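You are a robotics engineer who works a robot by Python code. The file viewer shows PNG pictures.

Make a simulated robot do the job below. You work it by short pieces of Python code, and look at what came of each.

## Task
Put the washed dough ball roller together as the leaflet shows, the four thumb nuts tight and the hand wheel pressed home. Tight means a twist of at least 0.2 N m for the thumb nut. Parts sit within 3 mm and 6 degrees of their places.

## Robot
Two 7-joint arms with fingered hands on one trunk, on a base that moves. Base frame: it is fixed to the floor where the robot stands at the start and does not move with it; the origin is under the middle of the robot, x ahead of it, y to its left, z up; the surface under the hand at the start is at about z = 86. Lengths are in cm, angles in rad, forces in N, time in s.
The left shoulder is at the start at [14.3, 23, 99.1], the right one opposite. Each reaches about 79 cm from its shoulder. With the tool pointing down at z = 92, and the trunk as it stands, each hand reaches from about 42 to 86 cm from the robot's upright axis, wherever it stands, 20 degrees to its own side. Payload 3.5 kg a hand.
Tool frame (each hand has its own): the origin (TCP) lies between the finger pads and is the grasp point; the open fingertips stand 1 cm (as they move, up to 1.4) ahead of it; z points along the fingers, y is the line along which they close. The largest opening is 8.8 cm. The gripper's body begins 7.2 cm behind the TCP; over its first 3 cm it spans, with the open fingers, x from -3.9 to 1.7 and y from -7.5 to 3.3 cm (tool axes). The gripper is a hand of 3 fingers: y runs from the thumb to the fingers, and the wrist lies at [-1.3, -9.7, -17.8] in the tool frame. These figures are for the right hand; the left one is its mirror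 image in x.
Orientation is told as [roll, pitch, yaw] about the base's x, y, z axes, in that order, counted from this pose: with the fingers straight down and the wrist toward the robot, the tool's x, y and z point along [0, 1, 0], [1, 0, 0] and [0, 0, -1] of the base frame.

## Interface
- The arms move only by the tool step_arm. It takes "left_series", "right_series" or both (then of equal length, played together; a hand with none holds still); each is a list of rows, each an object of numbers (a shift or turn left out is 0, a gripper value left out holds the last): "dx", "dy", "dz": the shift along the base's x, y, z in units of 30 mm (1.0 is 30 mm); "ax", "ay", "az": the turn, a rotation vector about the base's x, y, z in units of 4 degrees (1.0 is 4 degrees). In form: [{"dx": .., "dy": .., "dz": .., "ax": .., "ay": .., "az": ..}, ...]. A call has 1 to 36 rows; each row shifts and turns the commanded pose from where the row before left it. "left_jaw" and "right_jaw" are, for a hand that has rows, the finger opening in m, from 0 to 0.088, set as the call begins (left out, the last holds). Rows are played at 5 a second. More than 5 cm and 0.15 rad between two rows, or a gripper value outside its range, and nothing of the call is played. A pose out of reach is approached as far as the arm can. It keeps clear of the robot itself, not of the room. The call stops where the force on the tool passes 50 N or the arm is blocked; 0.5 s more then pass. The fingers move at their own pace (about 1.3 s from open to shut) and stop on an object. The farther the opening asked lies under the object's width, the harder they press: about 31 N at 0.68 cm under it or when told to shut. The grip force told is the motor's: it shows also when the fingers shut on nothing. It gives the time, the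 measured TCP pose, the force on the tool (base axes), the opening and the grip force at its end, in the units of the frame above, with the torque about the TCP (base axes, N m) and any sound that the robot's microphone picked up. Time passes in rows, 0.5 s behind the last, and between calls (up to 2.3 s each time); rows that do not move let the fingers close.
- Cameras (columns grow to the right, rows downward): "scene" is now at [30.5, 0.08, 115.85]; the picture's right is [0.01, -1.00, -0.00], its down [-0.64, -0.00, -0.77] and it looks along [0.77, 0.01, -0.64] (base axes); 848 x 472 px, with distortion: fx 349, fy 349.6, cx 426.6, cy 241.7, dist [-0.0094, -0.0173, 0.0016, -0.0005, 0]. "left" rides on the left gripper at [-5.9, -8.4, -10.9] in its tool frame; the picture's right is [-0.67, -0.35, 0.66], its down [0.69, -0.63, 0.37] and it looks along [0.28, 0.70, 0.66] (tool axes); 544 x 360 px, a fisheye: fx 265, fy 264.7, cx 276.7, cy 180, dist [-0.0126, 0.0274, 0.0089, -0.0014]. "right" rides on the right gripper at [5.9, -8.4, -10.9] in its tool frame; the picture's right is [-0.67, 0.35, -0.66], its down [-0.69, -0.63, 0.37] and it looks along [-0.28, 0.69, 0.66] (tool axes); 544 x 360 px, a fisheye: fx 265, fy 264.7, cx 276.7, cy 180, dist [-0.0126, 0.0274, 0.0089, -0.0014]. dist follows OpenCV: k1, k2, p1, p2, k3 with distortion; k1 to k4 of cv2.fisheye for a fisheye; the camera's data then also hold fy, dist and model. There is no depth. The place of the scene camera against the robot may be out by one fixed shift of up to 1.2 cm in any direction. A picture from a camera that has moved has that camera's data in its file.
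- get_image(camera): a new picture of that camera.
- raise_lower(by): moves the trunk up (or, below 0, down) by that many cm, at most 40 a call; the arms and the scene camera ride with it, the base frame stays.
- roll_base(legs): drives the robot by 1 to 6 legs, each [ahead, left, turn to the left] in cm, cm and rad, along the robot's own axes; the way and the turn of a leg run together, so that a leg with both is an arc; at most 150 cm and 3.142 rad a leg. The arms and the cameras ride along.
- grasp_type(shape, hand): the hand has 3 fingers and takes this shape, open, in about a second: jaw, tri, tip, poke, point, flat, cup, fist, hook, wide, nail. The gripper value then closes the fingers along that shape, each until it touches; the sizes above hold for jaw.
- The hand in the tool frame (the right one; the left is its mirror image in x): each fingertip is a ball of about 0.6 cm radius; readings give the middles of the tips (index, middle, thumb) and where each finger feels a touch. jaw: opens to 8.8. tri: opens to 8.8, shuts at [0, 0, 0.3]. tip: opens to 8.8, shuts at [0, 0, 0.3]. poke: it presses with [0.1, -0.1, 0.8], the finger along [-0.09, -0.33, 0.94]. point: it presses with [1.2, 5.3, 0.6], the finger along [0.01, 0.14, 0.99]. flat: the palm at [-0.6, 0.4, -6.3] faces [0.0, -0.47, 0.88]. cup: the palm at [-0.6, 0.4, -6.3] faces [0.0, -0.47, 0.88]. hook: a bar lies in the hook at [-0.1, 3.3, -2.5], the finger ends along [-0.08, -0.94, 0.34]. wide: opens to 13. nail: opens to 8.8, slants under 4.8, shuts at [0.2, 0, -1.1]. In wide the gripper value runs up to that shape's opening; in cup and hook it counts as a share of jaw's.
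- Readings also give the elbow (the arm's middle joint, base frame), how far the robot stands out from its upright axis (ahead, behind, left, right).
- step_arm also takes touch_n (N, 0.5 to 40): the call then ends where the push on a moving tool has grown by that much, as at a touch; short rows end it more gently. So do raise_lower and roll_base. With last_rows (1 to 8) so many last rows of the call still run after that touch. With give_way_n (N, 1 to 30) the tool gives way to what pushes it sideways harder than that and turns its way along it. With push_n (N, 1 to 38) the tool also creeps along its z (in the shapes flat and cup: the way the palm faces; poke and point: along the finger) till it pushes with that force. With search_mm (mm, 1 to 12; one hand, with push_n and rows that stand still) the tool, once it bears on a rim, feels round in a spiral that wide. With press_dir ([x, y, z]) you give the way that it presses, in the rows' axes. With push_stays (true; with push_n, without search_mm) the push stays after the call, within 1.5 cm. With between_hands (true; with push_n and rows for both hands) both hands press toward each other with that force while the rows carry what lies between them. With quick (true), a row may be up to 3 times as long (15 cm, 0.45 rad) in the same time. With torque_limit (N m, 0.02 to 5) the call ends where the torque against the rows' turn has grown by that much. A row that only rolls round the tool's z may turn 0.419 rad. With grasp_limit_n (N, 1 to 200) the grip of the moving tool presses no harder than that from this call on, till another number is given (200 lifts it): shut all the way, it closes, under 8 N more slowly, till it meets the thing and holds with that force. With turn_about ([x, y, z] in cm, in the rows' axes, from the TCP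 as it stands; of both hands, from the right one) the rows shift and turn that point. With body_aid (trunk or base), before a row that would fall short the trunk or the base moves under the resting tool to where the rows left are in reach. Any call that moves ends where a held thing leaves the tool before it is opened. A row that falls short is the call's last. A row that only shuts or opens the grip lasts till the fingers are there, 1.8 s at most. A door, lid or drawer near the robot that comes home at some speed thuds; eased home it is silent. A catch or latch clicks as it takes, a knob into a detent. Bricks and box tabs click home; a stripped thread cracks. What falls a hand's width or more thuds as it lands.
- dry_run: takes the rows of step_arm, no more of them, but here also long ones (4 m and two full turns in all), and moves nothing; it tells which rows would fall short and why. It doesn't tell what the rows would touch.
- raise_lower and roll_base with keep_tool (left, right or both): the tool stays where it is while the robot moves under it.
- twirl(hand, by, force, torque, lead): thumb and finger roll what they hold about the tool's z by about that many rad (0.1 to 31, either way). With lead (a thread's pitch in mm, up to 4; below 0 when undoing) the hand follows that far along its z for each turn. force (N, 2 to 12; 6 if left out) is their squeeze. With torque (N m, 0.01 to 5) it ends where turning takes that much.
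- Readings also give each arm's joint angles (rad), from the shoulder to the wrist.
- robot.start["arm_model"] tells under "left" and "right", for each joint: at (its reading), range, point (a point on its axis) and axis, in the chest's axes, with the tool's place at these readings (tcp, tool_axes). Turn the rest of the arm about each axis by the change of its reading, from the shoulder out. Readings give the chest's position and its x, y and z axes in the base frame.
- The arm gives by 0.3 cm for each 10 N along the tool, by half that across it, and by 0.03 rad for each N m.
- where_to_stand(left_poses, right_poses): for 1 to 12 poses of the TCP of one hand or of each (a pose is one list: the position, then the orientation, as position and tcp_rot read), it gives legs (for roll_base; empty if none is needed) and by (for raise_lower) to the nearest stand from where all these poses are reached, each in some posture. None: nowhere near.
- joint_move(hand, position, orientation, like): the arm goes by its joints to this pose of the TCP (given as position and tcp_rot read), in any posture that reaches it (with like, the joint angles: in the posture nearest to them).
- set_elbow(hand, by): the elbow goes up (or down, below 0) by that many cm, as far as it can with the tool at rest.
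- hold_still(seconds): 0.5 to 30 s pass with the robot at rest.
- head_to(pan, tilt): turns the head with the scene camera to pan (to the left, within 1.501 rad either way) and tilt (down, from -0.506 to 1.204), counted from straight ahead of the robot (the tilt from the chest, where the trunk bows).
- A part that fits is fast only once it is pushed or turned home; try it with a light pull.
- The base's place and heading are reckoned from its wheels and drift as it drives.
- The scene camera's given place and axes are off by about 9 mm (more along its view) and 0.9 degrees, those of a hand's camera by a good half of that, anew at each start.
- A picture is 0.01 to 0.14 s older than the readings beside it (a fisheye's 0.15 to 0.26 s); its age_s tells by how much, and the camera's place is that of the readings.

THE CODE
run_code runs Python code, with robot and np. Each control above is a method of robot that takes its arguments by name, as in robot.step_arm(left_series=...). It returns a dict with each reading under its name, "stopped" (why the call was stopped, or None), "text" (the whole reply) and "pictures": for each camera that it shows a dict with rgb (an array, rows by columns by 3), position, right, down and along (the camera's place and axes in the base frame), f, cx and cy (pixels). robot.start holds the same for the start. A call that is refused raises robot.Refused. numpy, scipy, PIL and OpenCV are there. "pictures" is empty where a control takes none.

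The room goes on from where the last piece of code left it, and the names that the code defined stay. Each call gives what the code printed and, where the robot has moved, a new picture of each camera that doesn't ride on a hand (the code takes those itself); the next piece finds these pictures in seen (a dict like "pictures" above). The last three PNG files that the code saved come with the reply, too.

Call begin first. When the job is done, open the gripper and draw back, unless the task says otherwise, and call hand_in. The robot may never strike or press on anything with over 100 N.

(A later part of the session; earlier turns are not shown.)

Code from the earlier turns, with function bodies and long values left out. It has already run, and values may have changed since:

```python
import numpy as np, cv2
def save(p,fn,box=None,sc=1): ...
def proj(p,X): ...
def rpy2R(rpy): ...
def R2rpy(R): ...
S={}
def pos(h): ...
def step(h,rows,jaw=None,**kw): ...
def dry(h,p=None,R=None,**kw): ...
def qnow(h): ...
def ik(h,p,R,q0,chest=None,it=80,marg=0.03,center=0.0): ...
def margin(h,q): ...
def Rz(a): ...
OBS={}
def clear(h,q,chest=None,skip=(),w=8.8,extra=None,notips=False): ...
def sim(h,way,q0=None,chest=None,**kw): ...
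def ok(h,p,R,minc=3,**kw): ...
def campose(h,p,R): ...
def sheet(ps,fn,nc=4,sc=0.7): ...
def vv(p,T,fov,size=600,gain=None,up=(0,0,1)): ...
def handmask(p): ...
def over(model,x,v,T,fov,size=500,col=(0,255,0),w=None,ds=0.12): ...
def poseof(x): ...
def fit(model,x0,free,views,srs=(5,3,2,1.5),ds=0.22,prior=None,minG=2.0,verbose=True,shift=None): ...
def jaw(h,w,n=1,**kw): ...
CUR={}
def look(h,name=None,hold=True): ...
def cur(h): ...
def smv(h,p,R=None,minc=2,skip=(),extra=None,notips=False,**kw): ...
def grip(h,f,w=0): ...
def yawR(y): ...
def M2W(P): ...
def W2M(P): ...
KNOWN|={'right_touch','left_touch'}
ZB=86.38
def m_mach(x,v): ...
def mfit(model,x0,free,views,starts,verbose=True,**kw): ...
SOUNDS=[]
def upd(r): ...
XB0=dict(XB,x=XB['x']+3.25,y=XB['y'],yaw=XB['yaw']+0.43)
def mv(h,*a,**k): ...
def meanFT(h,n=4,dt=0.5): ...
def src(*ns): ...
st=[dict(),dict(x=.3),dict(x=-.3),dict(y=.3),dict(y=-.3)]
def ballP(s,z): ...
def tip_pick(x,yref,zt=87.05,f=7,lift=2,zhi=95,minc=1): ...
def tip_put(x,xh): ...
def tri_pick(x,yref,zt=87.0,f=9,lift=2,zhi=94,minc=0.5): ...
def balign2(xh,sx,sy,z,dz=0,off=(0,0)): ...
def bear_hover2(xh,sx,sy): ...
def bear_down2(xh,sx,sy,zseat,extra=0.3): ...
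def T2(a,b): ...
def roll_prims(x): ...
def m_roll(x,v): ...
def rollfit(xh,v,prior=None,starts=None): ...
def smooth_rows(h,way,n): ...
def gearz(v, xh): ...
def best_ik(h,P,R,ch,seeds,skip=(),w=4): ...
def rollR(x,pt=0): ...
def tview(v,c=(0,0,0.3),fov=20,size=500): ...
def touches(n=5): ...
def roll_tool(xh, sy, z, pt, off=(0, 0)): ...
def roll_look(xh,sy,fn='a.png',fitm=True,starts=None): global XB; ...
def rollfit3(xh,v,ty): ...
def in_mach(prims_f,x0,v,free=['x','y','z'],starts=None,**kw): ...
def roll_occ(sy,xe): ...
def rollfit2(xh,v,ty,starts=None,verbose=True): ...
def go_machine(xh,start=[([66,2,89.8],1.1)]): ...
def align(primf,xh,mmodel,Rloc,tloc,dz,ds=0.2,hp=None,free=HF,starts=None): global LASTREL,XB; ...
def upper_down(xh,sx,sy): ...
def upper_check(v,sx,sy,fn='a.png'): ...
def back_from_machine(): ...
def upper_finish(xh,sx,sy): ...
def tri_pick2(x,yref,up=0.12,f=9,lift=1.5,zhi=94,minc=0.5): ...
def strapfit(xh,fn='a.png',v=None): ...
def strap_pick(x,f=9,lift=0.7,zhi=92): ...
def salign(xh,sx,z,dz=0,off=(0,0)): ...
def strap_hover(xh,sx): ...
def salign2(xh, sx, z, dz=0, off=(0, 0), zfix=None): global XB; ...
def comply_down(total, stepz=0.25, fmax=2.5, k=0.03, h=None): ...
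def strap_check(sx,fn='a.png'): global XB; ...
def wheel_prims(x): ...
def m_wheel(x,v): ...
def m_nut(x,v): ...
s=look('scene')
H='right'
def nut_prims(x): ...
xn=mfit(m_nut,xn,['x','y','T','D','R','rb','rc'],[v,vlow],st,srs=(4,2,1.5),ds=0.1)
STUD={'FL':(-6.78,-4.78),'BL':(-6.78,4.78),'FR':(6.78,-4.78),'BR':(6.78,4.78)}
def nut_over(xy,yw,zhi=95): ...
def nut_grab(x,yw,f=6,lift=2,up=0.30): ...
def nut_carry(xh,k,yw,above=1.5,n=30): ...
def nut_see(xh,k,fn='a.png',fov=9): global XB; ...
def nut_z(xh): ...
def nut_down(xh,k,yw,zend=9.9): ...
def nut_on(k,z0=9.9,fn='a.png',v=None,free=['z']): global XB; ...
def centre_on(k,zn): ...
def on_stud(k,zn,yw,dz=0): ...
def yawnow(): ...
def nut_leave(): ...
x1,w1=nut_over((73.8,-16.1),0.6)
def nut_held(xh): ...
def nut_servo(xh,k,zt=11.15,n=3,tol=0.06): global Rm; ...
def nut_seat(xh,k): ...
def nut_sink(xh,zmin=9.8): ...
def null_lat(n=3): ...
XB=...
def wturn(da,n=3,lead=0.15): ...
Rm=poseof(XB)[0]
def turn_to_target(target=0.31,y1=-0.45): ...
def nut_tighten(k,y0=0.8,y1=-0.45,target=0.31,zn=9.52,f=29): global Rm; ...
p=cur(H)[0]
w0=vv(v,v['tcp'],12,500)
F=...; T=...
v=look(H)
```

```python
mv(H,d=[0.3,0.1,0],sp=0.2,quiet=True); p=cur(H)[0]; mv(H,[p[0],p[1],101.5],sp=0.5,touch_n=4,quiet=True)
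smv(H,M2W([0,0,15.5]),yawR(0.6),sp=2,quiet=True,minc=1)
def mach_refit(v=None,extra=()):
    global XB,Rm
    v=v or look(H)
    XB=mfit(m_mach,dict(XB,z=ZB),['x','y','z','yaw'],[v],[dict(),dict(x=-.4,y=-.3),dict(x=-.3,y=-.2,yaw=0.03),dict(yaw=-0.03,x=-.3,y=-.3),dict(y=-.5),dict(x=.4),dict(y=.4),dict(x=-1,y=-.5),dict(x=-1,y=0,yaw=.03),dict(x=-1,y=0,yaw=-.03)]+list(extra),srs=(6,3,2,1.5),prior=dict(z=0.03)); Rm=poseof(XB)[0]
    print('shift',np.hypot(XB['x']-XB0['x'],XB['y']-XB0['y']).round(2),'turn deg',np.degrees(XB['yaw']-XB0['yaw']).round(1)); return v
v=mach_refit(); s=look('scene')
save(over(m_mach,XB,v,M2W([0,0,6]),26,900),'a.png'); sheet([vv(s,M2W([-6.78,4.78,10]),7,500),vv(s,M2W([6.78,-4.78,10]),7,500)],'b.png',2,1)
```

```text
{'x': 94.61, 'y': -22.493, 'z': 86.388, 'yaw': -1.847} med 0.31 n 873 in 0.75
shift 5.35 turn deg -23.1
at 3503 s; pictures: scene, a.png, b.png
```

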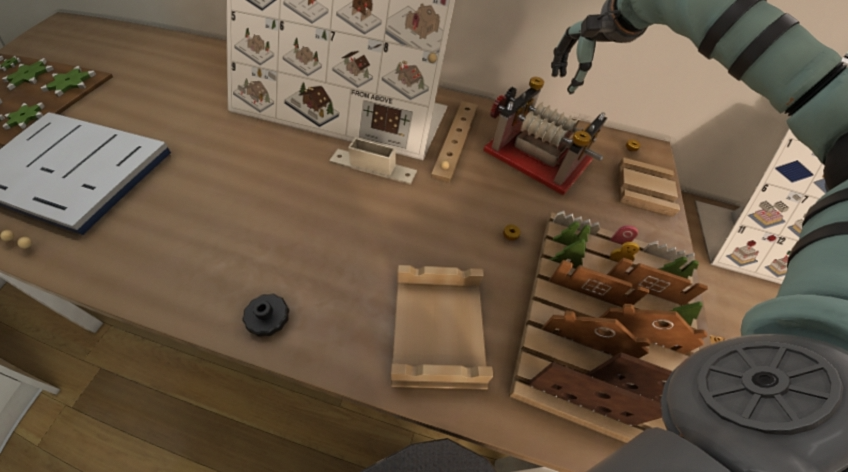

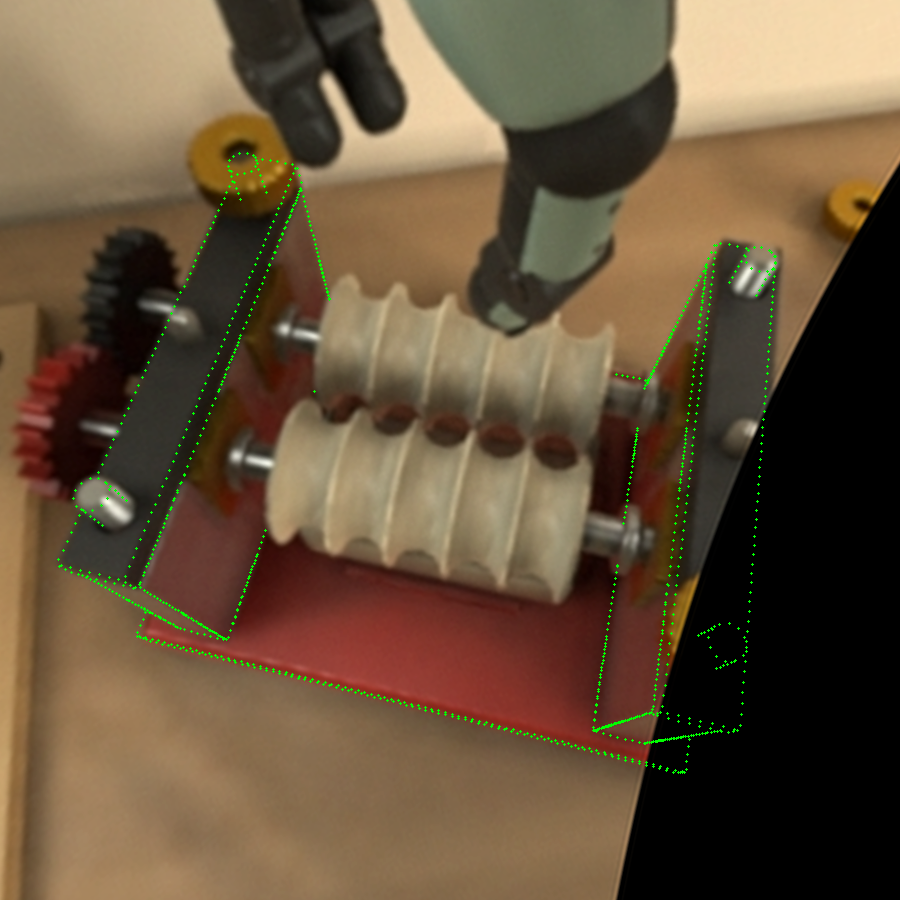

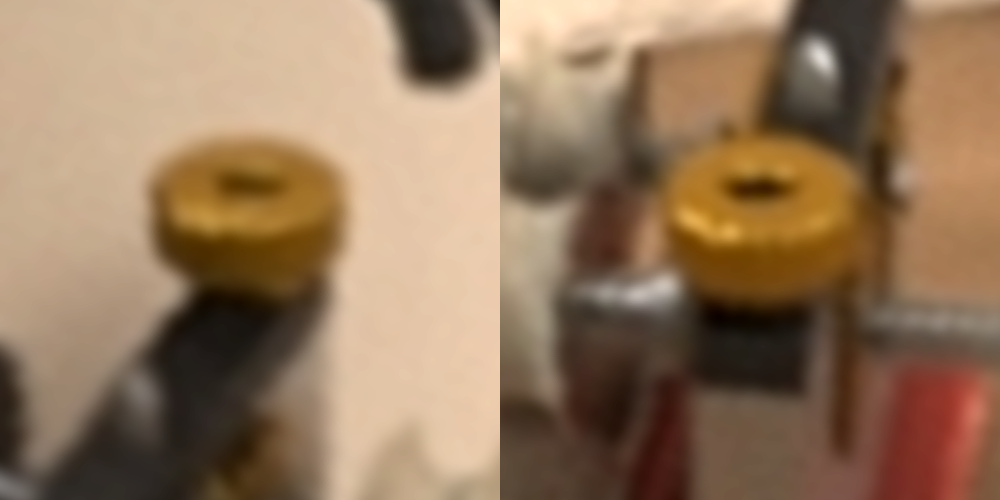

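```python
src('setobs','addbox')
def mach_obs():
    R,t=poseof(XB)
    def ab(n,c,h_): OBS[n]=(M2W(c),np.array(h_,float),R)
    ab('base',[0,0,0.5],[9,6.7,0.6])
    for sx in(-1,1):
        for sy in(-1,1): ab('stud%d%d'%(sx,sy),[sx*6.78,sy*4.78,5.5],[0.4,0.4,5.3])
        ab('pl%d'%sx,[sx*6.78,0,5],[0.8,6.2,4.2])
    ab('rollK',[-1.0,2.02,7.02],[9.5,2,2]); ab('rollR',[0.35,-2.02,7.02],[10.8,2,2]); ab('strapL',[-6.78,0,9.8],[1.3,6.2,1.2]); ab('strapR',[6.78,0,9.8],[1.3,6.2,1.2])
mach_obs()
def visible_px(h,P,R,T):
    # pixel of T in the hand camera at that tool pose, and whether the hand hides it
    v0=VREF[h]; Rrel=R@v0['Rt'].T
    vv_=dict(v0,position=P+Rrel@(np.array(v0['position'])-v0['tcp']),right=Rrel@v0['right'],down=Rrel@v0['down'],along=Rrel@v0['along'])
    uv=proj(vv_,T); m=handmask(v0)
    return all(20<u<524 and 20<w_<340 and m[int(w_),int(u)] for u,w_ in uv),vv_['position']
VREF={'right':v}
def find_view(T,zc,dist,n=6000,seed=0,minc=2.5,want=6,az=None,w=4):
    rng=np.random.default_rng(seed); out=[]; q0=qnow(H); T=np.atleast_2d(T); Tc=T.mean(0)
    for i in range(n):
        R=Rz(rng.uniform(-0.9,2.0))@rpy2R([rng.uniform(-0.7,0.7),rng.uniform(-0.9,0.7),0])
        a_=rng.uniform(*(az or (1.5,5.0))); d=rng.uniform(*dist); C=np.array([Tc[0]+d*np.cos(a_),Tc[1]+d*np.sin(a_),rng.uniform(*zc)])
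        P=C-R@np.array([5.9,-8.4,-10.9])
        if P[2]<89: continue
        if not visible_px(H,P,R,T)[0]: continue
        q,e=ik(H,P,R,q0,it=30)
        if e>0.1 or margin(H,q).min()<0.1: continue
        c=clear(H,q,w=w)
        if c[0]<minc: continue
        out.append((round(d,1),round(a_,2),P,R,c))
        if len(out)>=want*4: break
    out.sort(key=lambda t:t[0]); return out[:want]
Tn=M2W([[-6.78,4.78,9.5],[-6.78,4.78,11.2],[-8,4.78,10],[-5.5,4.78,10]])
c_=find_view(Tn,(96.0,97.8),(10,24))
for o in c_: print(o[0],o[1],o[2].round(1),R2rpy(o[3]).round(2),o[4])
```

```text
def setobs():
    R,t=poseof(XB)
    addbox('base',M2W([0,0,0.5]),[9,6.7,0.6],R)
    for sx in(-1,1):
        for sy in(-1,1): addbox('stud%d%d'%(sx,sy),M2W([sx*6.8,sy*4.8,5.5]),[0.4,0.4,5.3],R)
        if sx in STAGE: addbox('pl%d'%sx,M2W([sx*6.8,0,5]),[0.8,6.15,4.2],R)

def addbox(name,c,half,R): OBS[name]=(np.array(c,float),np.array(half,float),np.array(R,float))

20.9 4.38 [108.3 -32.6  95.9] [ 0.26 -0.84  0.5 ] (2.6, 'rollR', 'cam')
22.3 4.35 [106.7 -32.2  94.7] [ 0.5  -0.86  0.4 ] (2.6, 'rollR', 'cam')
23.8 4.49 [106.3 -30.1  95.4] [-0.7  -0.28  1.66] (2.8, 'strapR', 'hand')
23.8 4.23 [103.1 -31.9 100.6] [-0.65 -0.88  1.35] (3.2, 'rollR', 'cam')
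at 3503 s; pictures: none, as the robot has not moved
```

```python
c_=find_view(Tn,(97.5,101),(9,22),n=8000,az=(2.0,4.2),want=8)
for o in c_: print(o[0],o[1],o[2].round(1),R2rpy(o[3]).round(2),o[4],campose(H,o[2],o[3])[0].round(1))
```

```text
9.2 2.1 [101.6 -23.4 101. ] [-0.44 -0.78 -0.48] (3.0, 'rollR', 'cam') [ 96.4  -9.4 100.4]
9.6 3.48 [106.1 -22.9  96.2] [-0.39 -0.34  0.57] (2.7, 'rollR', 'cam') [ 92.  -20.5 100.7]
10.4 3.49 [105.9 -23.2  98.2] [-0.6  -0.33  0.68] (2.8, 'rollR', 'cam') [ 91.3 -20.9 100.8]
12.2 3.44 [103.5 -25.7 101.1] [-0.26 -0.85  0.28] (2.9, 'rollR', 'cam') [ 89.4 -20.9 100.7]
18.7 3.05 [ 93.7 -25.3 102. ] [-0.43 -0.87  0.02] (2.5, 'strapR', 'tip') [ 82.5 -15.6 100.3]
20.4 2.95 [ 94.9 -18.5 103. ] [-0.64 -0.83  0.52] (3.8, 'strapL', 'tip') [ 81.  -13.4 100.2]
20.9 3.45 [ 95.9 -22.6 102.2] [-0.57 -0.83  0.9 ] (3.9, 'strapR', 'finger') [ 81.2 -23.7 100.1]
21.1 3.53 [ 96.2 -22.4 101.4] [-0.28 -0.89  0.82] (3.1, 'strapR', 'hand') [ 81.5 -25.4 100.5]
at 3503 s; pictures: none, as the robot has not moved
```

```python
P,R=c_[4][2]+[0,0,0.7],c_[4][3]
smv(H,cur(H)[0]+[0,0,2.5],sp=1.5,quiet=True); smv(H,P+[0,0,1.5],R,sp=1.5,quiet=True,minc=2); smv(H,P,R,sp=1,quiet=True,minc=2)
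v=look(H); VSIDE=(P,R)
XB=fit(m_mach,dict(XB,z=ZB),['x','y','z','yaw'],[v],srs=(4,2,1.5),prior=dict(z=0.05,yaw=0.01))
ws=[]
for k in ('BL','FR','FL'):
    a,b=STUD[k]; ws.append(vv(v,M2W([a,b,10]),6,450))
for k in ('BL','FR','FL'):
    a,b=STUD[k]; p=M2W([a,b,9.42]); w=over(m_mach,XB,v,M2W([a,b,10]),6,450); ws.append(over(m_nut,dict(xn,x=p[0],y=p[1],z=p[2]),v,None,6,w=w,col=(0,0,255)) if k!='FL' else w)
sheet(ws,'a.png',3,1); save(v,'b.png',sc=2)
```

```text
{'x': 94.68, 'y': -22.59, 'z': 86.509, 'yaw': -1.846} med 0.47 n 327 in 0.58
at 3509 s; pictures: scene, a.png, b.png
```

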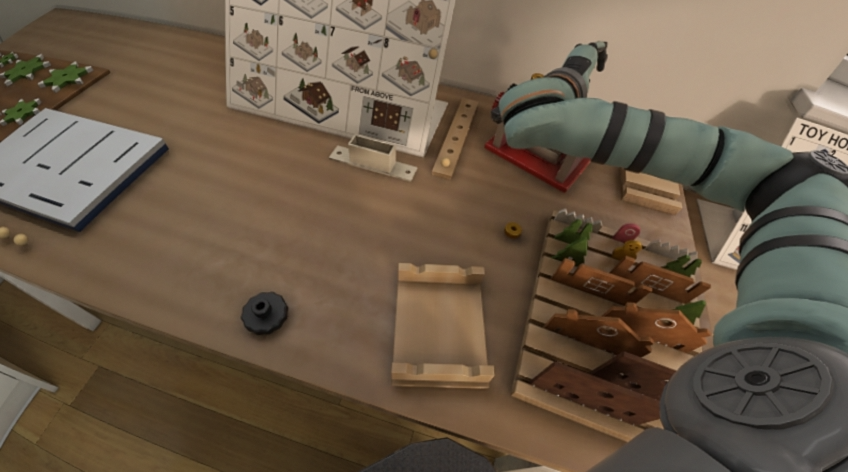

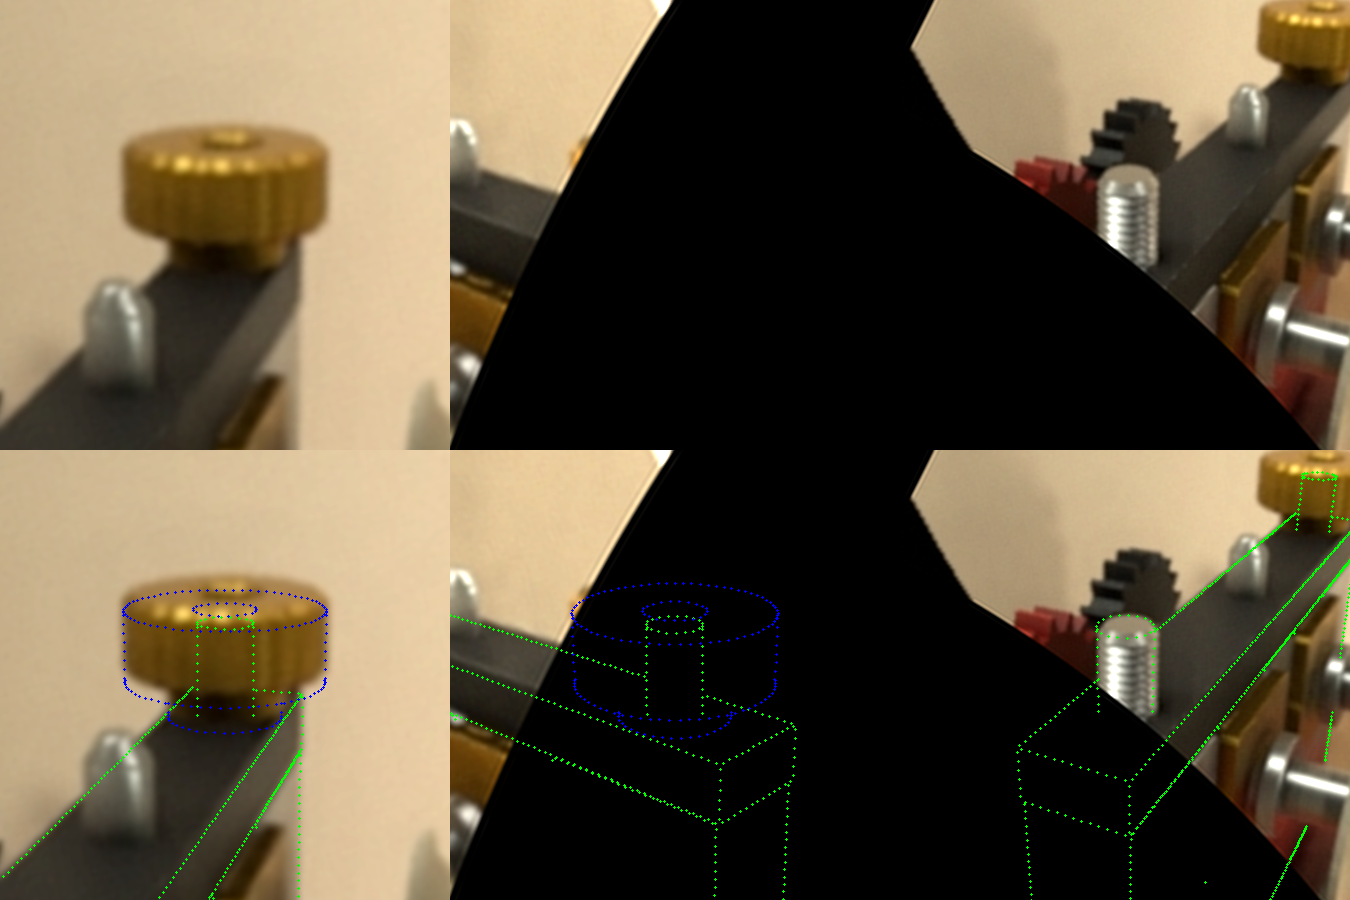

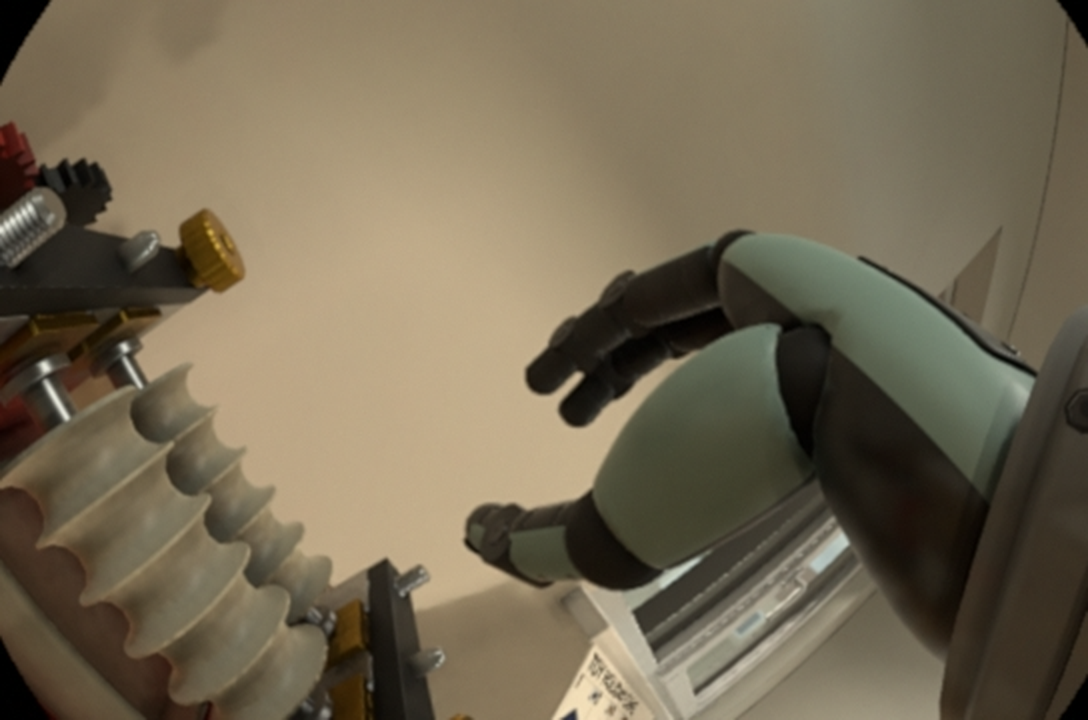

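```python
vBL=v
d=M2W([6.78,-4.78,0])-M2W([-6.78,4.78,0])
print(ok(H,VSIDE[0]+d,VSIDE[1],2))
smv(H,VSIDE[0]+[0,0,2],VSIDE[1],sp=1,quiet=True,minc=2); smv(H,VSIDE[0]+d+[0,0,2],VSIDE[1],sp=2,quiet=True,minc=2); smv(H,VSIDE[0]+d,VSIDE[1],sp=1,quiet=True,minc=2)
v=look(H); vFR=v
ws=[vv(vBL,M2W([-6.78,4.78,10]),4.5,600,gain=2.0),vv(vFR,M2W([6.78,-4.78,10]),4.5,600,gain=2.0)]
sheet(ws,'a.png',2,1)
```

```text
(False, ((-3.0, 'rack', 'fore'), np.float64(1.4), np.float64(0.03)), 'right hand would fall short: row 7 (row 7: joint 4, 6 at its end (1 is at the shoulder); short by 1.2 cm and 0.0 rad; another posture of the arm reaches the last pose; with body_aid the robot looks for a place from which the rows are in reach)')
Traceback (most recent call last):
  File "code396", line 4, in <module>
    smv(H,VSIDE[0]+[0,0,2],VSIDE[1],sp=1,quiet=True,minc=2); smv(H,VSIDE[0]+d+[0,0,2],VSIDE[1],sp=2,quiet=True,minc=2); smv(H,VSIDE[0]+d,VSIDE[1],sp=1,quiet=True,minc=2)
                                                             ~~~^^^^^^^^^^^^^^^^^^^^^^^^^^^^^^^^^^^^^^^^^^^^^^^^^^^^^^
  File "code42", line 27, in smv
    if not o: raise RuntimeError('not moved: %s %s'%(res,t))
              ^^^^^^^^^^^^^^^^^^^^^^^^^^^^^^^^^^^^^^^^^^^^^^
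RuntimeError: not moved: ((-3.0, 'rack', 'fore'), np.float64(1.8), np.float64(0.03)) right hand would fall short: row 7 (row 7: joint 4, 6 at its end (1 is at the shoulder); short by 1.5 cm and 0.0 rad; the last pose is in reach with the trunk moved by 5.0 cm; with body_aid the robot looks for a place from which the rows are in reach)
at 3509 s; pictures: scene
```

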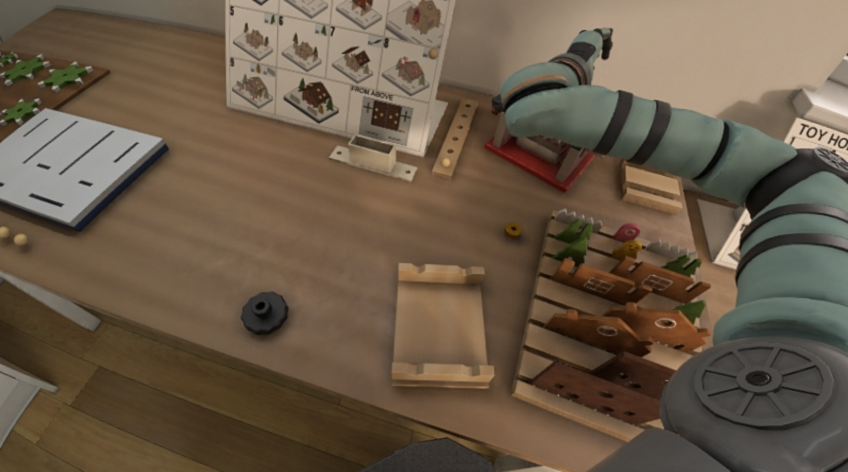

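```python
Tn2=M2W([[-6.78,4.78,9.5],[-6.78,4.78,11.2],[6.78,-4.78,9.3],[6.78,-4.78,11.2],[8.2,-4.78,10],[-8,4.78,10]])
c_=find_view(Tn2,(96.5,99.5),(14,26),n=9000,az=(2.2,4.0),want=8)
for o in c_: print(o[0],o[1],o[2].round(1),R2rpy(o[3]).round(2),o[4],campose(H,o[2],o[3])[0].round(1))
```

```text
19.7 3.87 [ 94.8 -36.6  96.5] [-0.2  -0.69  0.5 ] (3.3, 'strapR', 'tip') [ 80.  -35.7  98.5]
23.1 2.79 [ 84.7 -19.4  90.1] [-0.13 -0.22  0.22] (2.6, 'base', 'tip') [ 73.  -14.6  98.1]
23.9 2.97 [ 84.2 -21.   91.7] [-0.09 -0.35  0.35] (3.1, 'rack', 'hand') [ 71.1 -18.5  98.5]
23.9 2.91 [ 83.  -22.   90.7] [-0.33 -0.03  0.42] (3.4, 'base', 'tip') [ 71.4 -17.2  98.9]
24.5 2.98 [ 84.3 -23.7 101.6] [-0.64 -0.83  0.52] (4.1, 'rack', 'fore') [ 70.5 -18.6  98.9]
24.6 2.92 [ 84.7 -20.   94.3] [-0.13 -0.53  0.33] (3.6, 'rollR', 'tip') [ 70.6 -17.1  98.7]
at 3509 s; pictures: none, as the robot has not moved
```

```python
P,R=c_[4][2],c_[4][3]; VSIDE2=(P,R)
smv(H,P+[0,0,3],R,sp=1.5,quiet=True,minc=2); smv(H,P,R,sp=1,quiet=True,minc=2)
v=look(H); vFR=v
XB=fit(m_mach,dict(XB,z=ZB),['x','y','z','yaw'],[v],srs=(4,2,1.5),prior=dict(z=0.1,yaw=0.01))
ws=[vv(v,M2W([-6.78,4.78,10]),4.5,500),vv(v,M2W([6.78,-4.78,10]),4.5,500)]
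for k in ('BL','FR'):
    a,b=STUD[k]; p=M2W([a,b,9.5]); x=mfit(m_nut,dict(xn,x=p[0],y=p[1],z=p[2]),['z'],[v],[dict(),dict(z=.15),dict(z=-.15)],srs=(3,2,1.5),ds=0.1); print(k,W2M([x['x'],x['y'],x['z']]).round(2))
    w=over(m_mach,XB,v,M2W([a,b,10]),4.5,500); ws.append(over(m_nut,x,v,None,4.5,w=w,col=(0,0,255)))
sheet(ws,'a.png',2,1); save(vv(v,M2W([0,0,6]),26,900),'b.png')
```

```text
{'x': 94.648, 'y': -22.581, 'z': 86.507, 'yaw': -1.839} med 0.30 n 1032 in 0.76 
{'z': 96.029} med 0.35 n 194 in 0.68
BL [-6.78  4.78  9.52]
{'z': 96.018} med 0.40 n 178 in 0.69
FR [ 6.78 -4.78  9.51]
at 3513 s; pictures: scene, a.png, b.png
```

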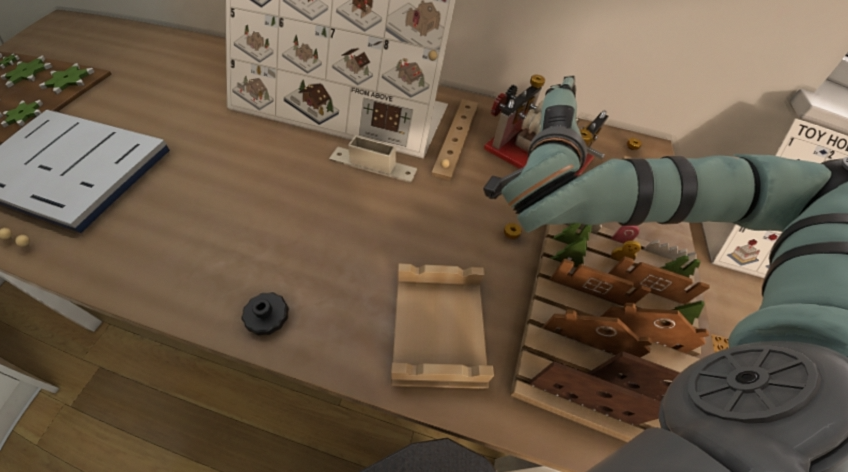

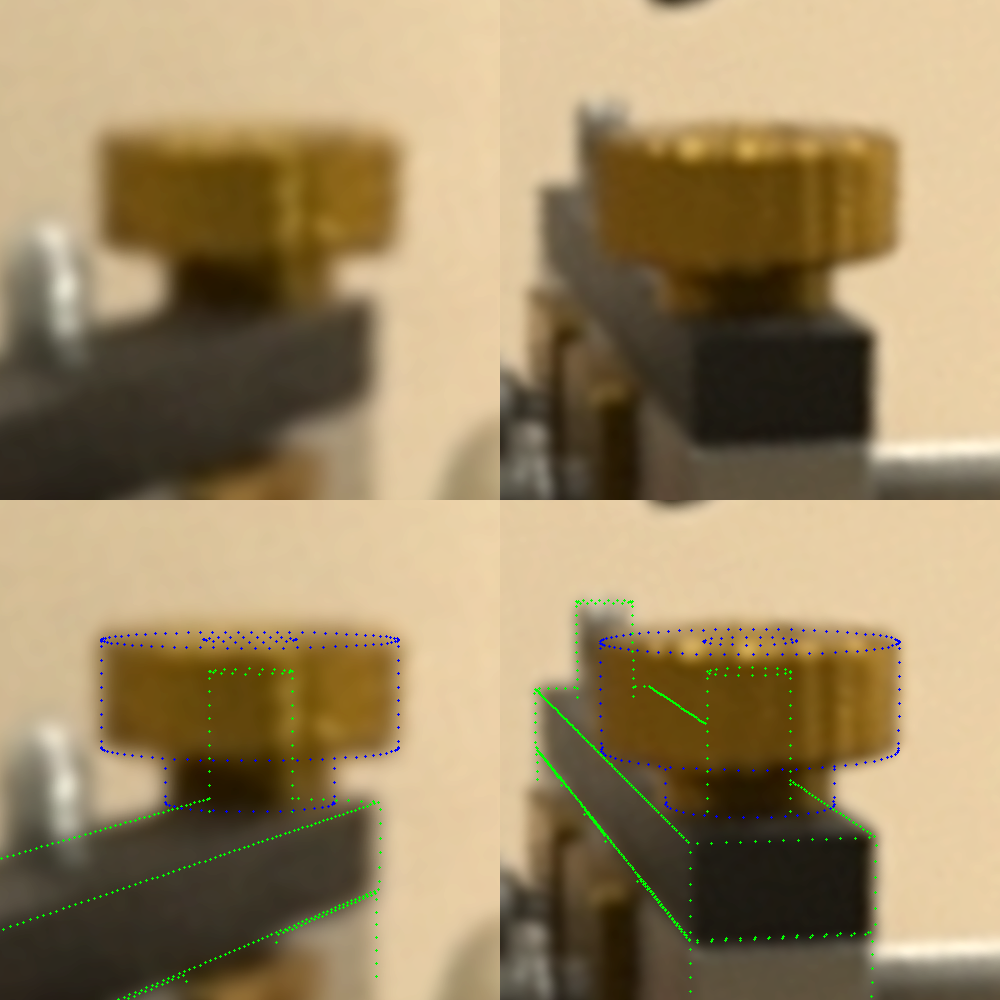

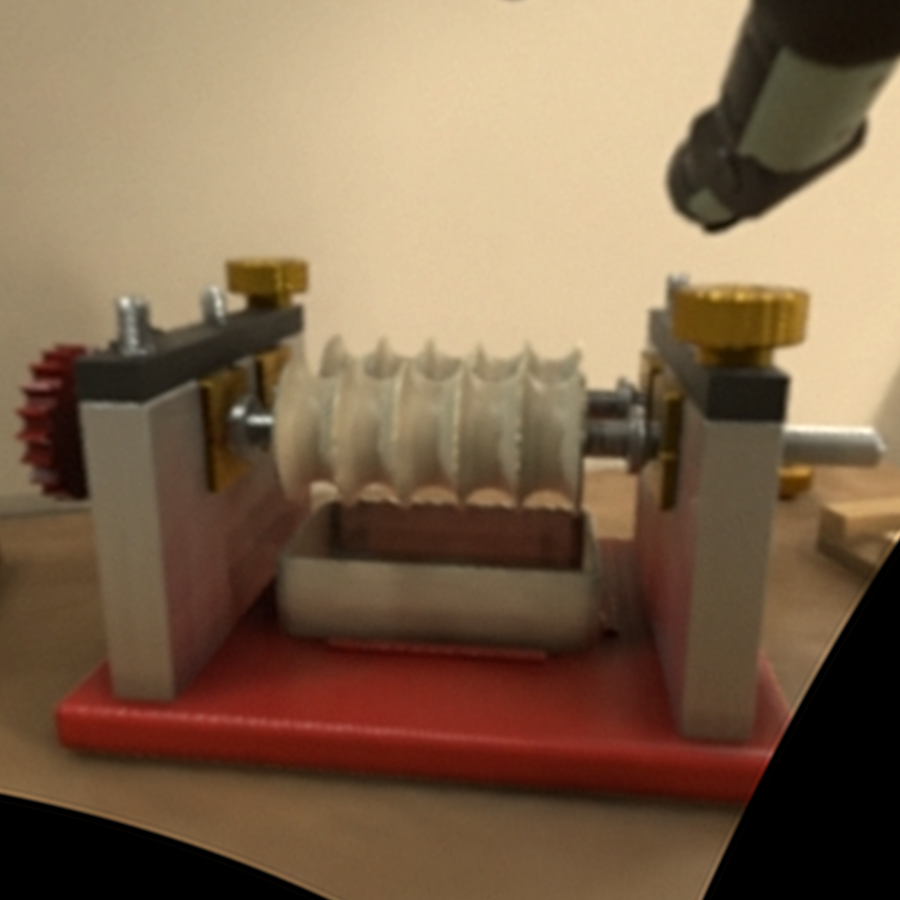

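```python
smv(H,[82,-20,103],yawR(0.6),sp=2,quiet=True,minc=1.5)
v=None
smv(H,M2W([0,0,15.5]),yawR(0.6),sp=2.5,quiet=True,minc=1); v=mach_refit(); mach_obs()
smv(H,[82,-20,102],yawR(0.6),sp=2.5,quiet=True,minc=1.5)
x1,w1=nut_over((73,-22.8),0.6); save(w1,'a.png')
```

```text
{'x': 94.763, 'y': -22.486, 'z': 86.406, 'yaw': -1.849} med 0.37 n 917 in 0.72
shift 5.2 turn deg -23.2
Traceback (most recent call last):
  File "code399", line 5, in <module>
    x1,w1=nut_over((73,-22.8),0.6); save(w1,'a.png')
          ~~~~~~~~^^^^^^^^^^^^^^^^
  File "code367", line 6, in nut_over
    smv(H,[x['x'],x['y'],zhi],R,sp=2.5,quiet=True,minc=1); smv(H,[x['x'],x['y'],90.0],R,sp=1,quiet=True,minc=1)
                                                           ~~~^^^^^^^^^^^^^^^^^^^^^^^^^^^^^^^^^^^^^^^^^^^^^^^^^
  File "code42", line 27, in smv
    if not o: raise RuntimeError('not moved: %s %s'%(res,t))
              ^^^^^^^^^^^^^^^^^^^^^^^^^^^^^^^^^^^^^^^^^^^^^^
RuntimeError: not moved: ((0.4, 'rack', 'hand'), np.float64(0.0), np.float64(0.05)) every row is in reach
at 3524 s; pictures: scene
```

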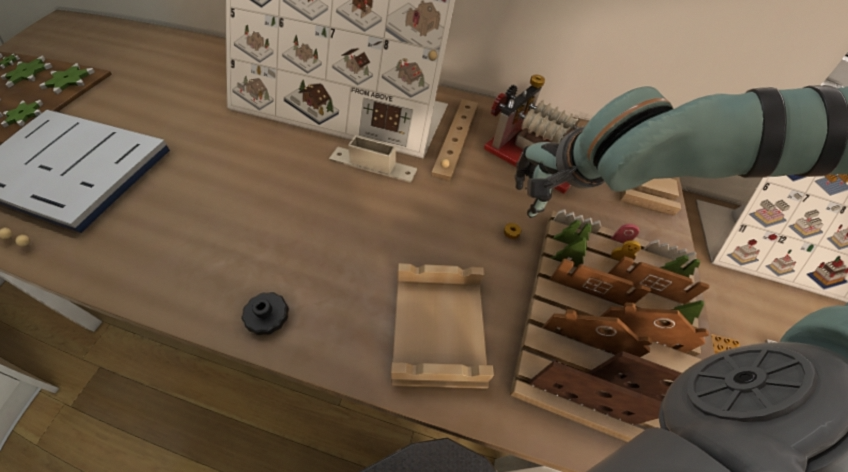

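```python
print(qnow(H))
for yw in (-0.8,-0.6,-0.4,-0.2,0,0.2,1.3,1.6):
    res,q=sim(H,[(np.array([75,-20,96.]),yawR(0.6)),(np.array([75,-20,96.]),yawR(yw)),(np.array([73,-22.8,95.]),yawR(yw)),(np.array([73,-22.8,87.]),yawR(yw))],w=4,skip=('table',))
    print(yw,[(r[0],float(r[1]),float(r[2])) for r in res[1:]],np.round(q,2))
for yw in (-0.6,-0.3,0,0.3,0.6):
    res,q=sim(H,[(np.array([85,-28,104.]),yawR(0.3)),(np.array([107.4,-40.5,104.]),yawR(yw)),(np.array([107.4,-40.5,87.]),yawR(yw))],w=4,skip=('table',))
    print(yw,[(r[0],float(r[1]),float(r[2])) for r in res[1:]],np.round(q,2))
```

```text
[ 0.66  2.   -0.63  2.48  1.35 -1.16  1.76]
-0.8 [((5.6, 'rack', 'finger'), 3.1, 0.03), ((4.5, 'rack2', 'tip'), 4.9, 0.03), ((1.6, 'rack3', 'hand'), 5.6, 0.03)] [ 2.22  1.17 -2.54  1.98  2.02 -1.43  2.97]
-0.6 [((5.6, 'rack', 'finger'), 1.1, 0.03), ((4.0, 'rack2', 'tip'), 2.7, 0.03), ((1.6, 'rack3', 'hand'), 4.1, 0.03)] [ 2.24  1.24 -2.54  2.12  1.81 -1.42  2.97]
-0.4 [((5.6, 'rack', 'finger'), 0.0, 0.03), ((3.6, 'rack2', 'tip'), 0.5, 0.03), ((1.7, 'rack3', 'hand'), 2.5, 0.03)] [ 2.24  1.31 -2.54  2.24  1.6  -1.44  2.97]
-0.2 [((5.6, 'rack', 'finger'), 0.0, 0.06), ((4.0, 'rack2', 'tip'), 0.0, 0.03), ((0.8, 'rack', 'hand'), 0.0, 0.03)] [ 0.93  1.48 -1.    2.37  1.61 -2.19  2.97]
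0 [((5.5, 'rack', 'finger'), 0.0, 0.16), ((3.8, 'rack', 'finger'), 0.0, 0.07), ((0.3, 'rack', 'hand'), 0.0, 0.07)] [ 0.76  1.52 -0.84  2.4   1.44 -2.02  2.67]
0.2 [((5.5, 'rack', 'finger'), 0.0, 0.16), ((3.2, 'rack', 'finger'), 0.0, 0.05), ((-0.6, 'rack', 'hand'), 0.0, 0.05)] [ 0.65  1.59 -0.76  2.43  1.27 -1.77  2.38]
1.3 [((4.9, 'rack', 'finger'), 0.0, 0.19), ((1.4, 'rack', 'finger'), 0.0, 0.23), ((-1.5, 'rack', 'hand'), 0.0, 0.23)] [ 0.47  1.92 -0.76  2.25  1.35 -0.44  0.58]
1.6 [((4.9, 'rack', 'finger'), 0.0, 0.18), ((1.9, 'rack', 'finger'), 0.0, 0.34), ((-0.9, 'rack', 'cam'), 0.0, 0.34)] [ 0.51  1.89 -0.78  2.14  2.04 -0.48 -0.33]
-0.6 [((2.6, 'wall', 'hand'), 0.0, 0.44), ((1.6, 'strapR', 'cam'), 0.0, 0.79)] [ 0.81  1.33 -0.58  0.83  1.25 -1.46  1.64]
-0.3 [((2.0, 'wall', 'hand'), 0.0, 0.43), ((0.1, 'strapR', 'cam'), 0.0, 0.89)] [ 0.71  1.42 -0.59  0.93  1.35 -1.21  1.31]
0 [((1.7, 'wall', 'hand'), 0.0, 0.42), ((0.1, 'strapR', 'cam'), 0.0, 0.89)] [ 0.66  1.48 -0.63  0.93  1.54 -0.98  0.87]
0.3 [((1.7, 'wall', 'hand'), 0.0, 0.41), ((1.7, 'wall', 'hand'), 0.0, 0.8)] [ 0.67  1.49 -0.68  0.83  1.87 -0.87  0.3 ]
0.6 [((1.9, 'wall', 'hand'), 0.0, 0.41), ((1.9, 'wall', 'hand'), 0.0, 0.56)] [ 0.76  1.42 -0.67  0.6   2.22 -1.   -0.29]
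at 3524 s; pictures: none, as the robot has not moved
```

```python
smv(H,[80,-18,99],yawR(0.5),sp=2,quiet=True,minc=1.5)
print(S[H+'_elbow'],qnow(H))
r=upd(robot.set_elbow(hand=H,by=12)); CUR.pop(H,None); print(S[H+'_elbow'],qnow(H),r['stopped'])
for yw in (-0.4,-0.2,-0.1,0,0.2):
    res,q=sim(H,[(np.array([75,-20,96.]),yawR(yw)),(np.array([73,-22.8,95.]),yawR(yw)),(np.array([73,-22.8,87.]),yawR(yw))],w=4,skip=('table',))
    print(yw,[(r[0],float(r[1]),float(r[2])) for r in res[1:]],np.round(q,2),dry(H,[73,-22.8,87],yawR(yw))[:80])
```

```text
[70.15, -52.32, 117.31] [ 0.9   1.7  -0.61  2.15  1.61 -1.54  1.66]
[68.38, -50.79, 125.71] [ 2.49  1.73 -2.43  2.15  1.48 -1.16  1.67] None
-0.4 [((3.6, 'rack2', 'tip'), 0.5, 0.03), ((1.7, 'rack3', 'hand'), 2.5, 0.03)] [ 2.24  1.31 -2.54  2.24  1.6  -1.43  2.97] right hand would fall short: row 9 (row 9: joint 7 at its end (1 is at the shoul
-0.2 [((4.0, 'rack2', 'tip'), 0.0, 0.03), ((0.8, 'rack', 'hand'), 0.0, 0.03)] [ 1.57  1.53 -1.77  2.37  1.5  -1.87  2.97] every row is in reach
right fingertips at the last pose, as now bent (base frame
-0.1 [((4.1, 'rack', 'finger'), 0.0, 0.03), ((0.6, 'rack', 'hand'), 0.0, 0.03)] [ 2.18  1.38 -2.52  2.37  1.3  -1.46  2.94] every row is in reach
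right fingertips at the last pose, as now bent (base frame
0 [((3.8, 'rack', 'finger'), 0.0, 0.03), ((0.3, 'rack', 'hand'), 0.0, 0.03)] [ 2.18  1.43 -2.53  2.39  1.21 -1.43  2.84] every row is in reach
right fingertips at the last pose, as now bent (base frame
0.2 [((3.2, 'rack', 'finger'), 0.0, 0.03), ((-0.6, 'rack', 'hand'), 0.0, 0.03)] [ 2.17  1.54 -2.53  2.42  1.04 -1.34  2.62] every row is in reach
right fingertips at the last pose, as now bent (base frame
at 3527 s; pictures: scene
```

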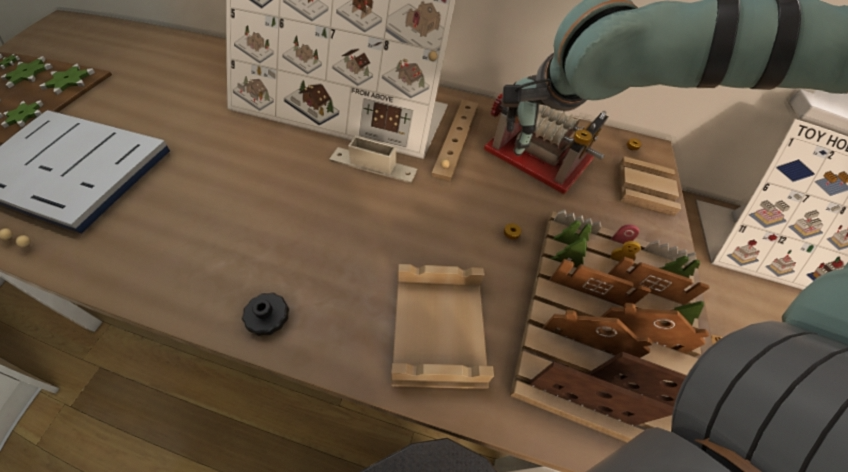

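```python
r=upd(robot.set_elbow(hand=H,by=-3)); CUR.pop(H,None); print(S[H+'_elbow'],qnow(H),r['stopped'])
R=yawR(-0.05); x=dict(xn,x=73,y=-22.8)
smv(H,[75,-20,97],R,sp=2,quiet=True,minc=1); smv(H,[73,-22.8,94],R,sp=1.5,quiet=True,minc=1); smv(H,[73,-22.8,90.5],R,sp=0.7,quiet=True,minc=0,touch_n=3)
print(qnow(H))
v=look(H); x1=mfit(m_nut,x,['x','y'],[v],st,srs=(4,2,1.5),ds=0.1); save(over(m_nut,x1,v,[x1['x'],x1['y'],87],8,450),'a.png'); save(v,'b.png',sc=1.5)
```

```text
[69.09, -51.63, 123.0] [ 2.19  1.78 -2.06  2.17  1.52 -1.26  1.66] None
[ 2.04  1.62 -2.17  2.45  1.44 -1.69  2.77]
{'x': 72.653, 'y': -23.017} med 0.43 n 112 in 0.66
at 3534 s; pictures: scene, a.png, b.png
```

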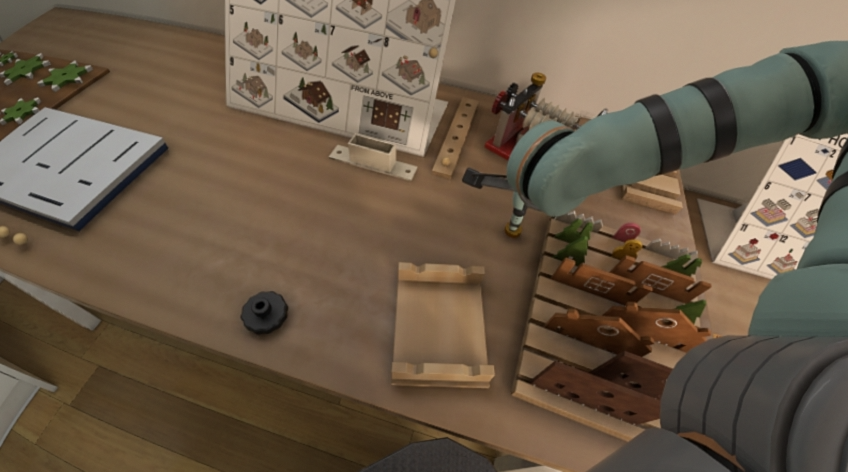

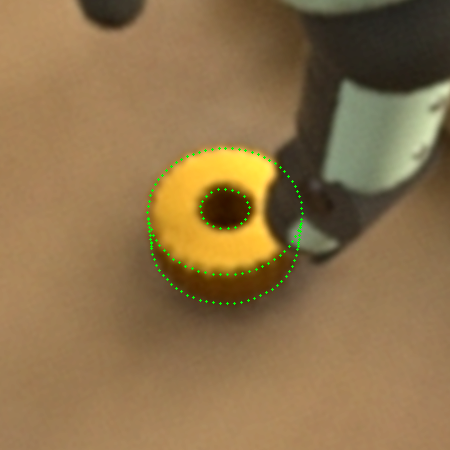

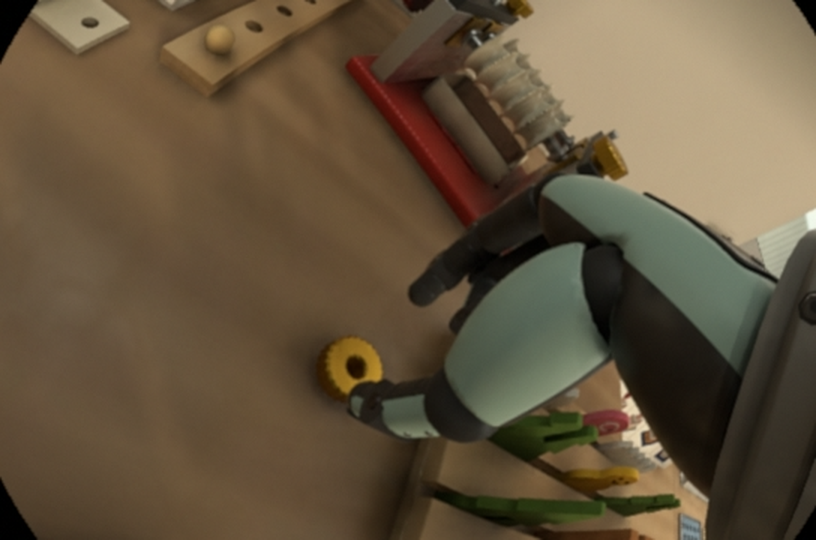

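```python
xh=nut_held(nut_grab(x1,-0.05))
mv(H,[74,-21.5,95],sp=0.8,quiet=True)
nut_carry(xh,'FL',0.6,above=0.8,n=30)
xh_=nut_servo(xh,'FL'); xh_,v=nut_see(xh,'FL')
```

```text
r p [72.76, -22.83, 87.05] r [0.002, -0.003, -0.048] F [1.0, -0.2, 1.1] T [-0.03, 0.0, -0.01] w 4.04 g 0.0 STOP: stopped in row 7 (right hand): the force on the tool changed by as much as was asked
touch z 87.05 True
 r p [72.65, -23.02, 87.36] r [-0.001, 0.002, -0.054] F [0.6, -0.2, -0.2] T [0.02, -0.02, -0.01] w 2.45 g 6.1 
   tips [[0.01, 1.71, 0.34], [-0.71, -0.28, -4.69], [0.02, -1.67, 0.24]]
[[-0.03, 1.42, 0.34], None, [0.15, -1.2, 0.24]]
{'tx': -0.054, 'ty': 0.081, 'tz': 1.345, 'a': -0.012, 'b': -0.006} med 0.29 n 84 in 0.80
2.44 [[-0.02, 1.4, 0.33], None, [0.08, -1.2, 0.2]]
[((5.6, 'rack', 'tip'), np.float64(0.0), np.float64(0.13)), ((7.3, 'rack', 'tip'), np.float64(0.0), np.float64(0.2)), ((3.0, 'strapL', 'tip'), np.float64(0.0), np.float64(0.35)), ((1.2, 'strapL', 'tip'), np.float64(0.0), np.float64(0.69))]
 r p [91.97, -14.81, 99.42] r [0.0, -0.004, 0.604] F [0.2, 0.7, 0.1] T [-0.01, 0.03, 0.01] w 2.47 g 6.0 
{'tx': -0.027, 'ty': 0.039, 'tz': 1.338, 'a': -0.006, 'b': 0.01} med 0.22 n 88 in 0.80
{'x': 94.612, 'y': -22.644, 'z': 86.378, 'yaw': -1.847} med 0.24 n 360 in 0.84 
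nut bottom in machine [-6.82 -4.69 11.73] stud (-6.78, -4.78)
{'tx': -0.056, 'ty': -0.003, 'tz': 1.345, 'a': 0.023, 'b': -0.003} med 0.41 n 87 in 0.72
{'x': 94.759, 'y': -22.498, 'z': 86.382, 'yaw': -1.846} med 0.24 n 350 in 0.81 
nut bottom in machine [-6.72 -4.84 11.11] stud (-6.78, -4.78)
{'tx': -0.033, 'ty': 0.059, 'tz': 1.349, 'a': -0.008, 'b': 0.011} med 0.25 n 88 in 0.74
{'x': 94.682, 'y': -22.573, 'z': 86.383, 'yaw': -1.845} med 0.22 n 350 in 0.84 
nut bottom in machine [-6.83 -4.74 11.19] stud (-6.78, -4.78)
{'tx': -0.039, 'ty': 0.005, 'tz': 1.347, 'a': 0.018, 'b': 0.006} med 0.29 n 87 in 0.79
{'x': 94.603, 'y': -22.577, 'z': 86.382, 'yaw': -1.845} med 0.23 n 344 in 0.82 
nut bottom in machine [-6.76 -4.86 11.09] stud (-6.78, -4.78)
at 3558 s; pictures: scene, a.png
```

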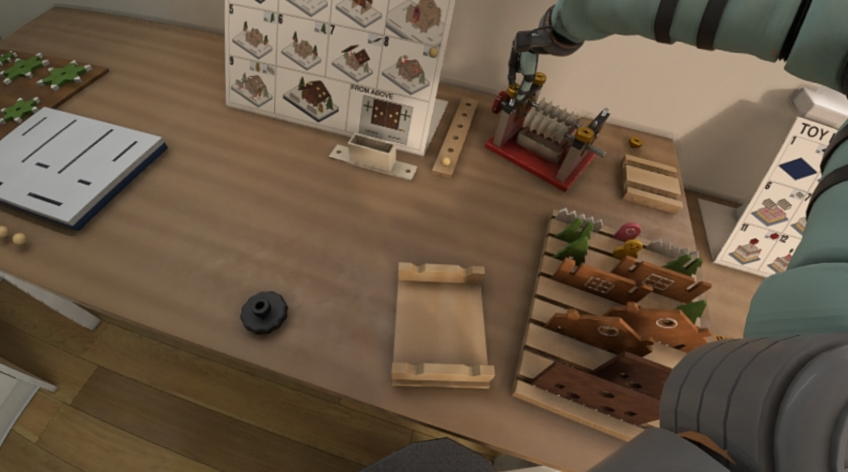

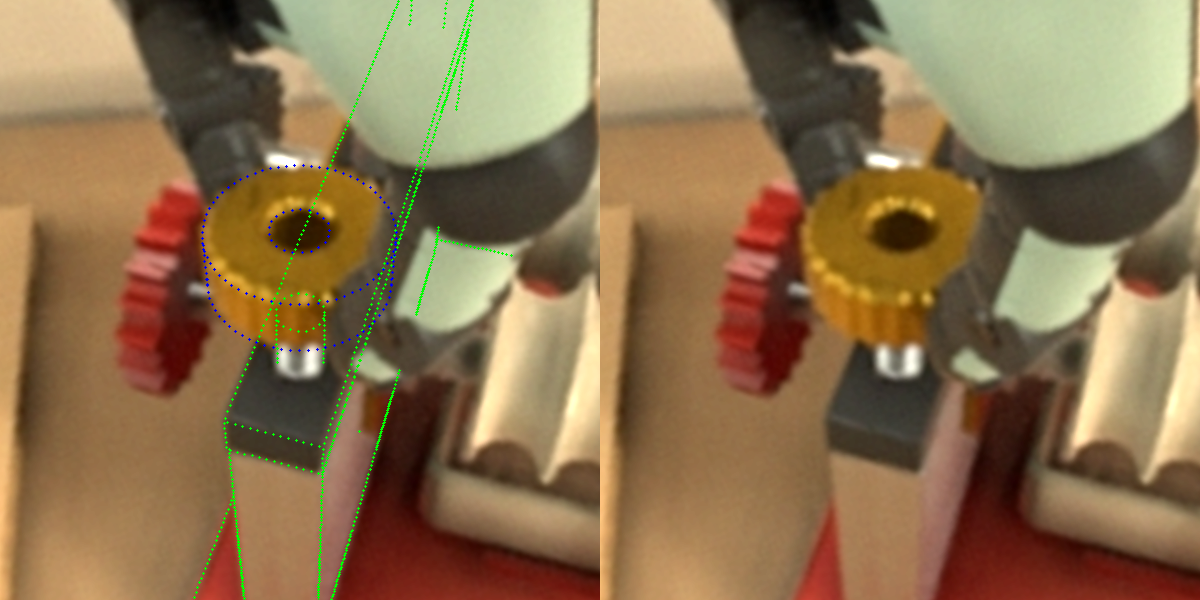

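```python
upd(robot.hold_still(seconds=0.5)); nut_sink(xh); xh_,v=nut_see(xh,'FL')
```

```text
[-6.8  -4.65 10.8 ] [ 0.19 -0.46 -0.34]
[-6.77 -4.68 10.89] [-0.17  0.13 -0.54]
[-6.96 -4.6  10.81] [ 0.1  -0.05 -0.22]
[-7.03 -4.73 10.5 ] [ 0.03  0.2  -0.4 ]
[-6.85 -4.6  10.45] [-0.05  0.1  -0.74]
[-6.9  -4.76 10.23] [ 0.03 -0.19 -0.42]
[-6.9  -4.76 10.23] [ 0.09  0.34 -0.29]
[-6.84 -4.51 10.09] [-0.5  -0.54 -2.01]
[-6.86 -4.43 10.09] [ 0.36 -0.39 -1.2 ]
[-6.87 -4.47 10.04] [0.11 1.1  0.48]
[-6.91 -4.63 10.04] [-0.87  0.32  1.12]
{'tx': -0.056, 'ty': 0.14, 'tz': 1.335, 'a': -0.042, 'b': 0.001} med 0.25 n 88 in 0.83
{'x': 94.72, 'y': -22.584, 'z': 86.388, 'yaw': -1.845} med 0.22 n 327 in 0.72 
nut bottom in machine [-6.91 -4.7  10.12] stud (-6.78, -4.78)
at 3577 s; pictures: scene, a.png
```

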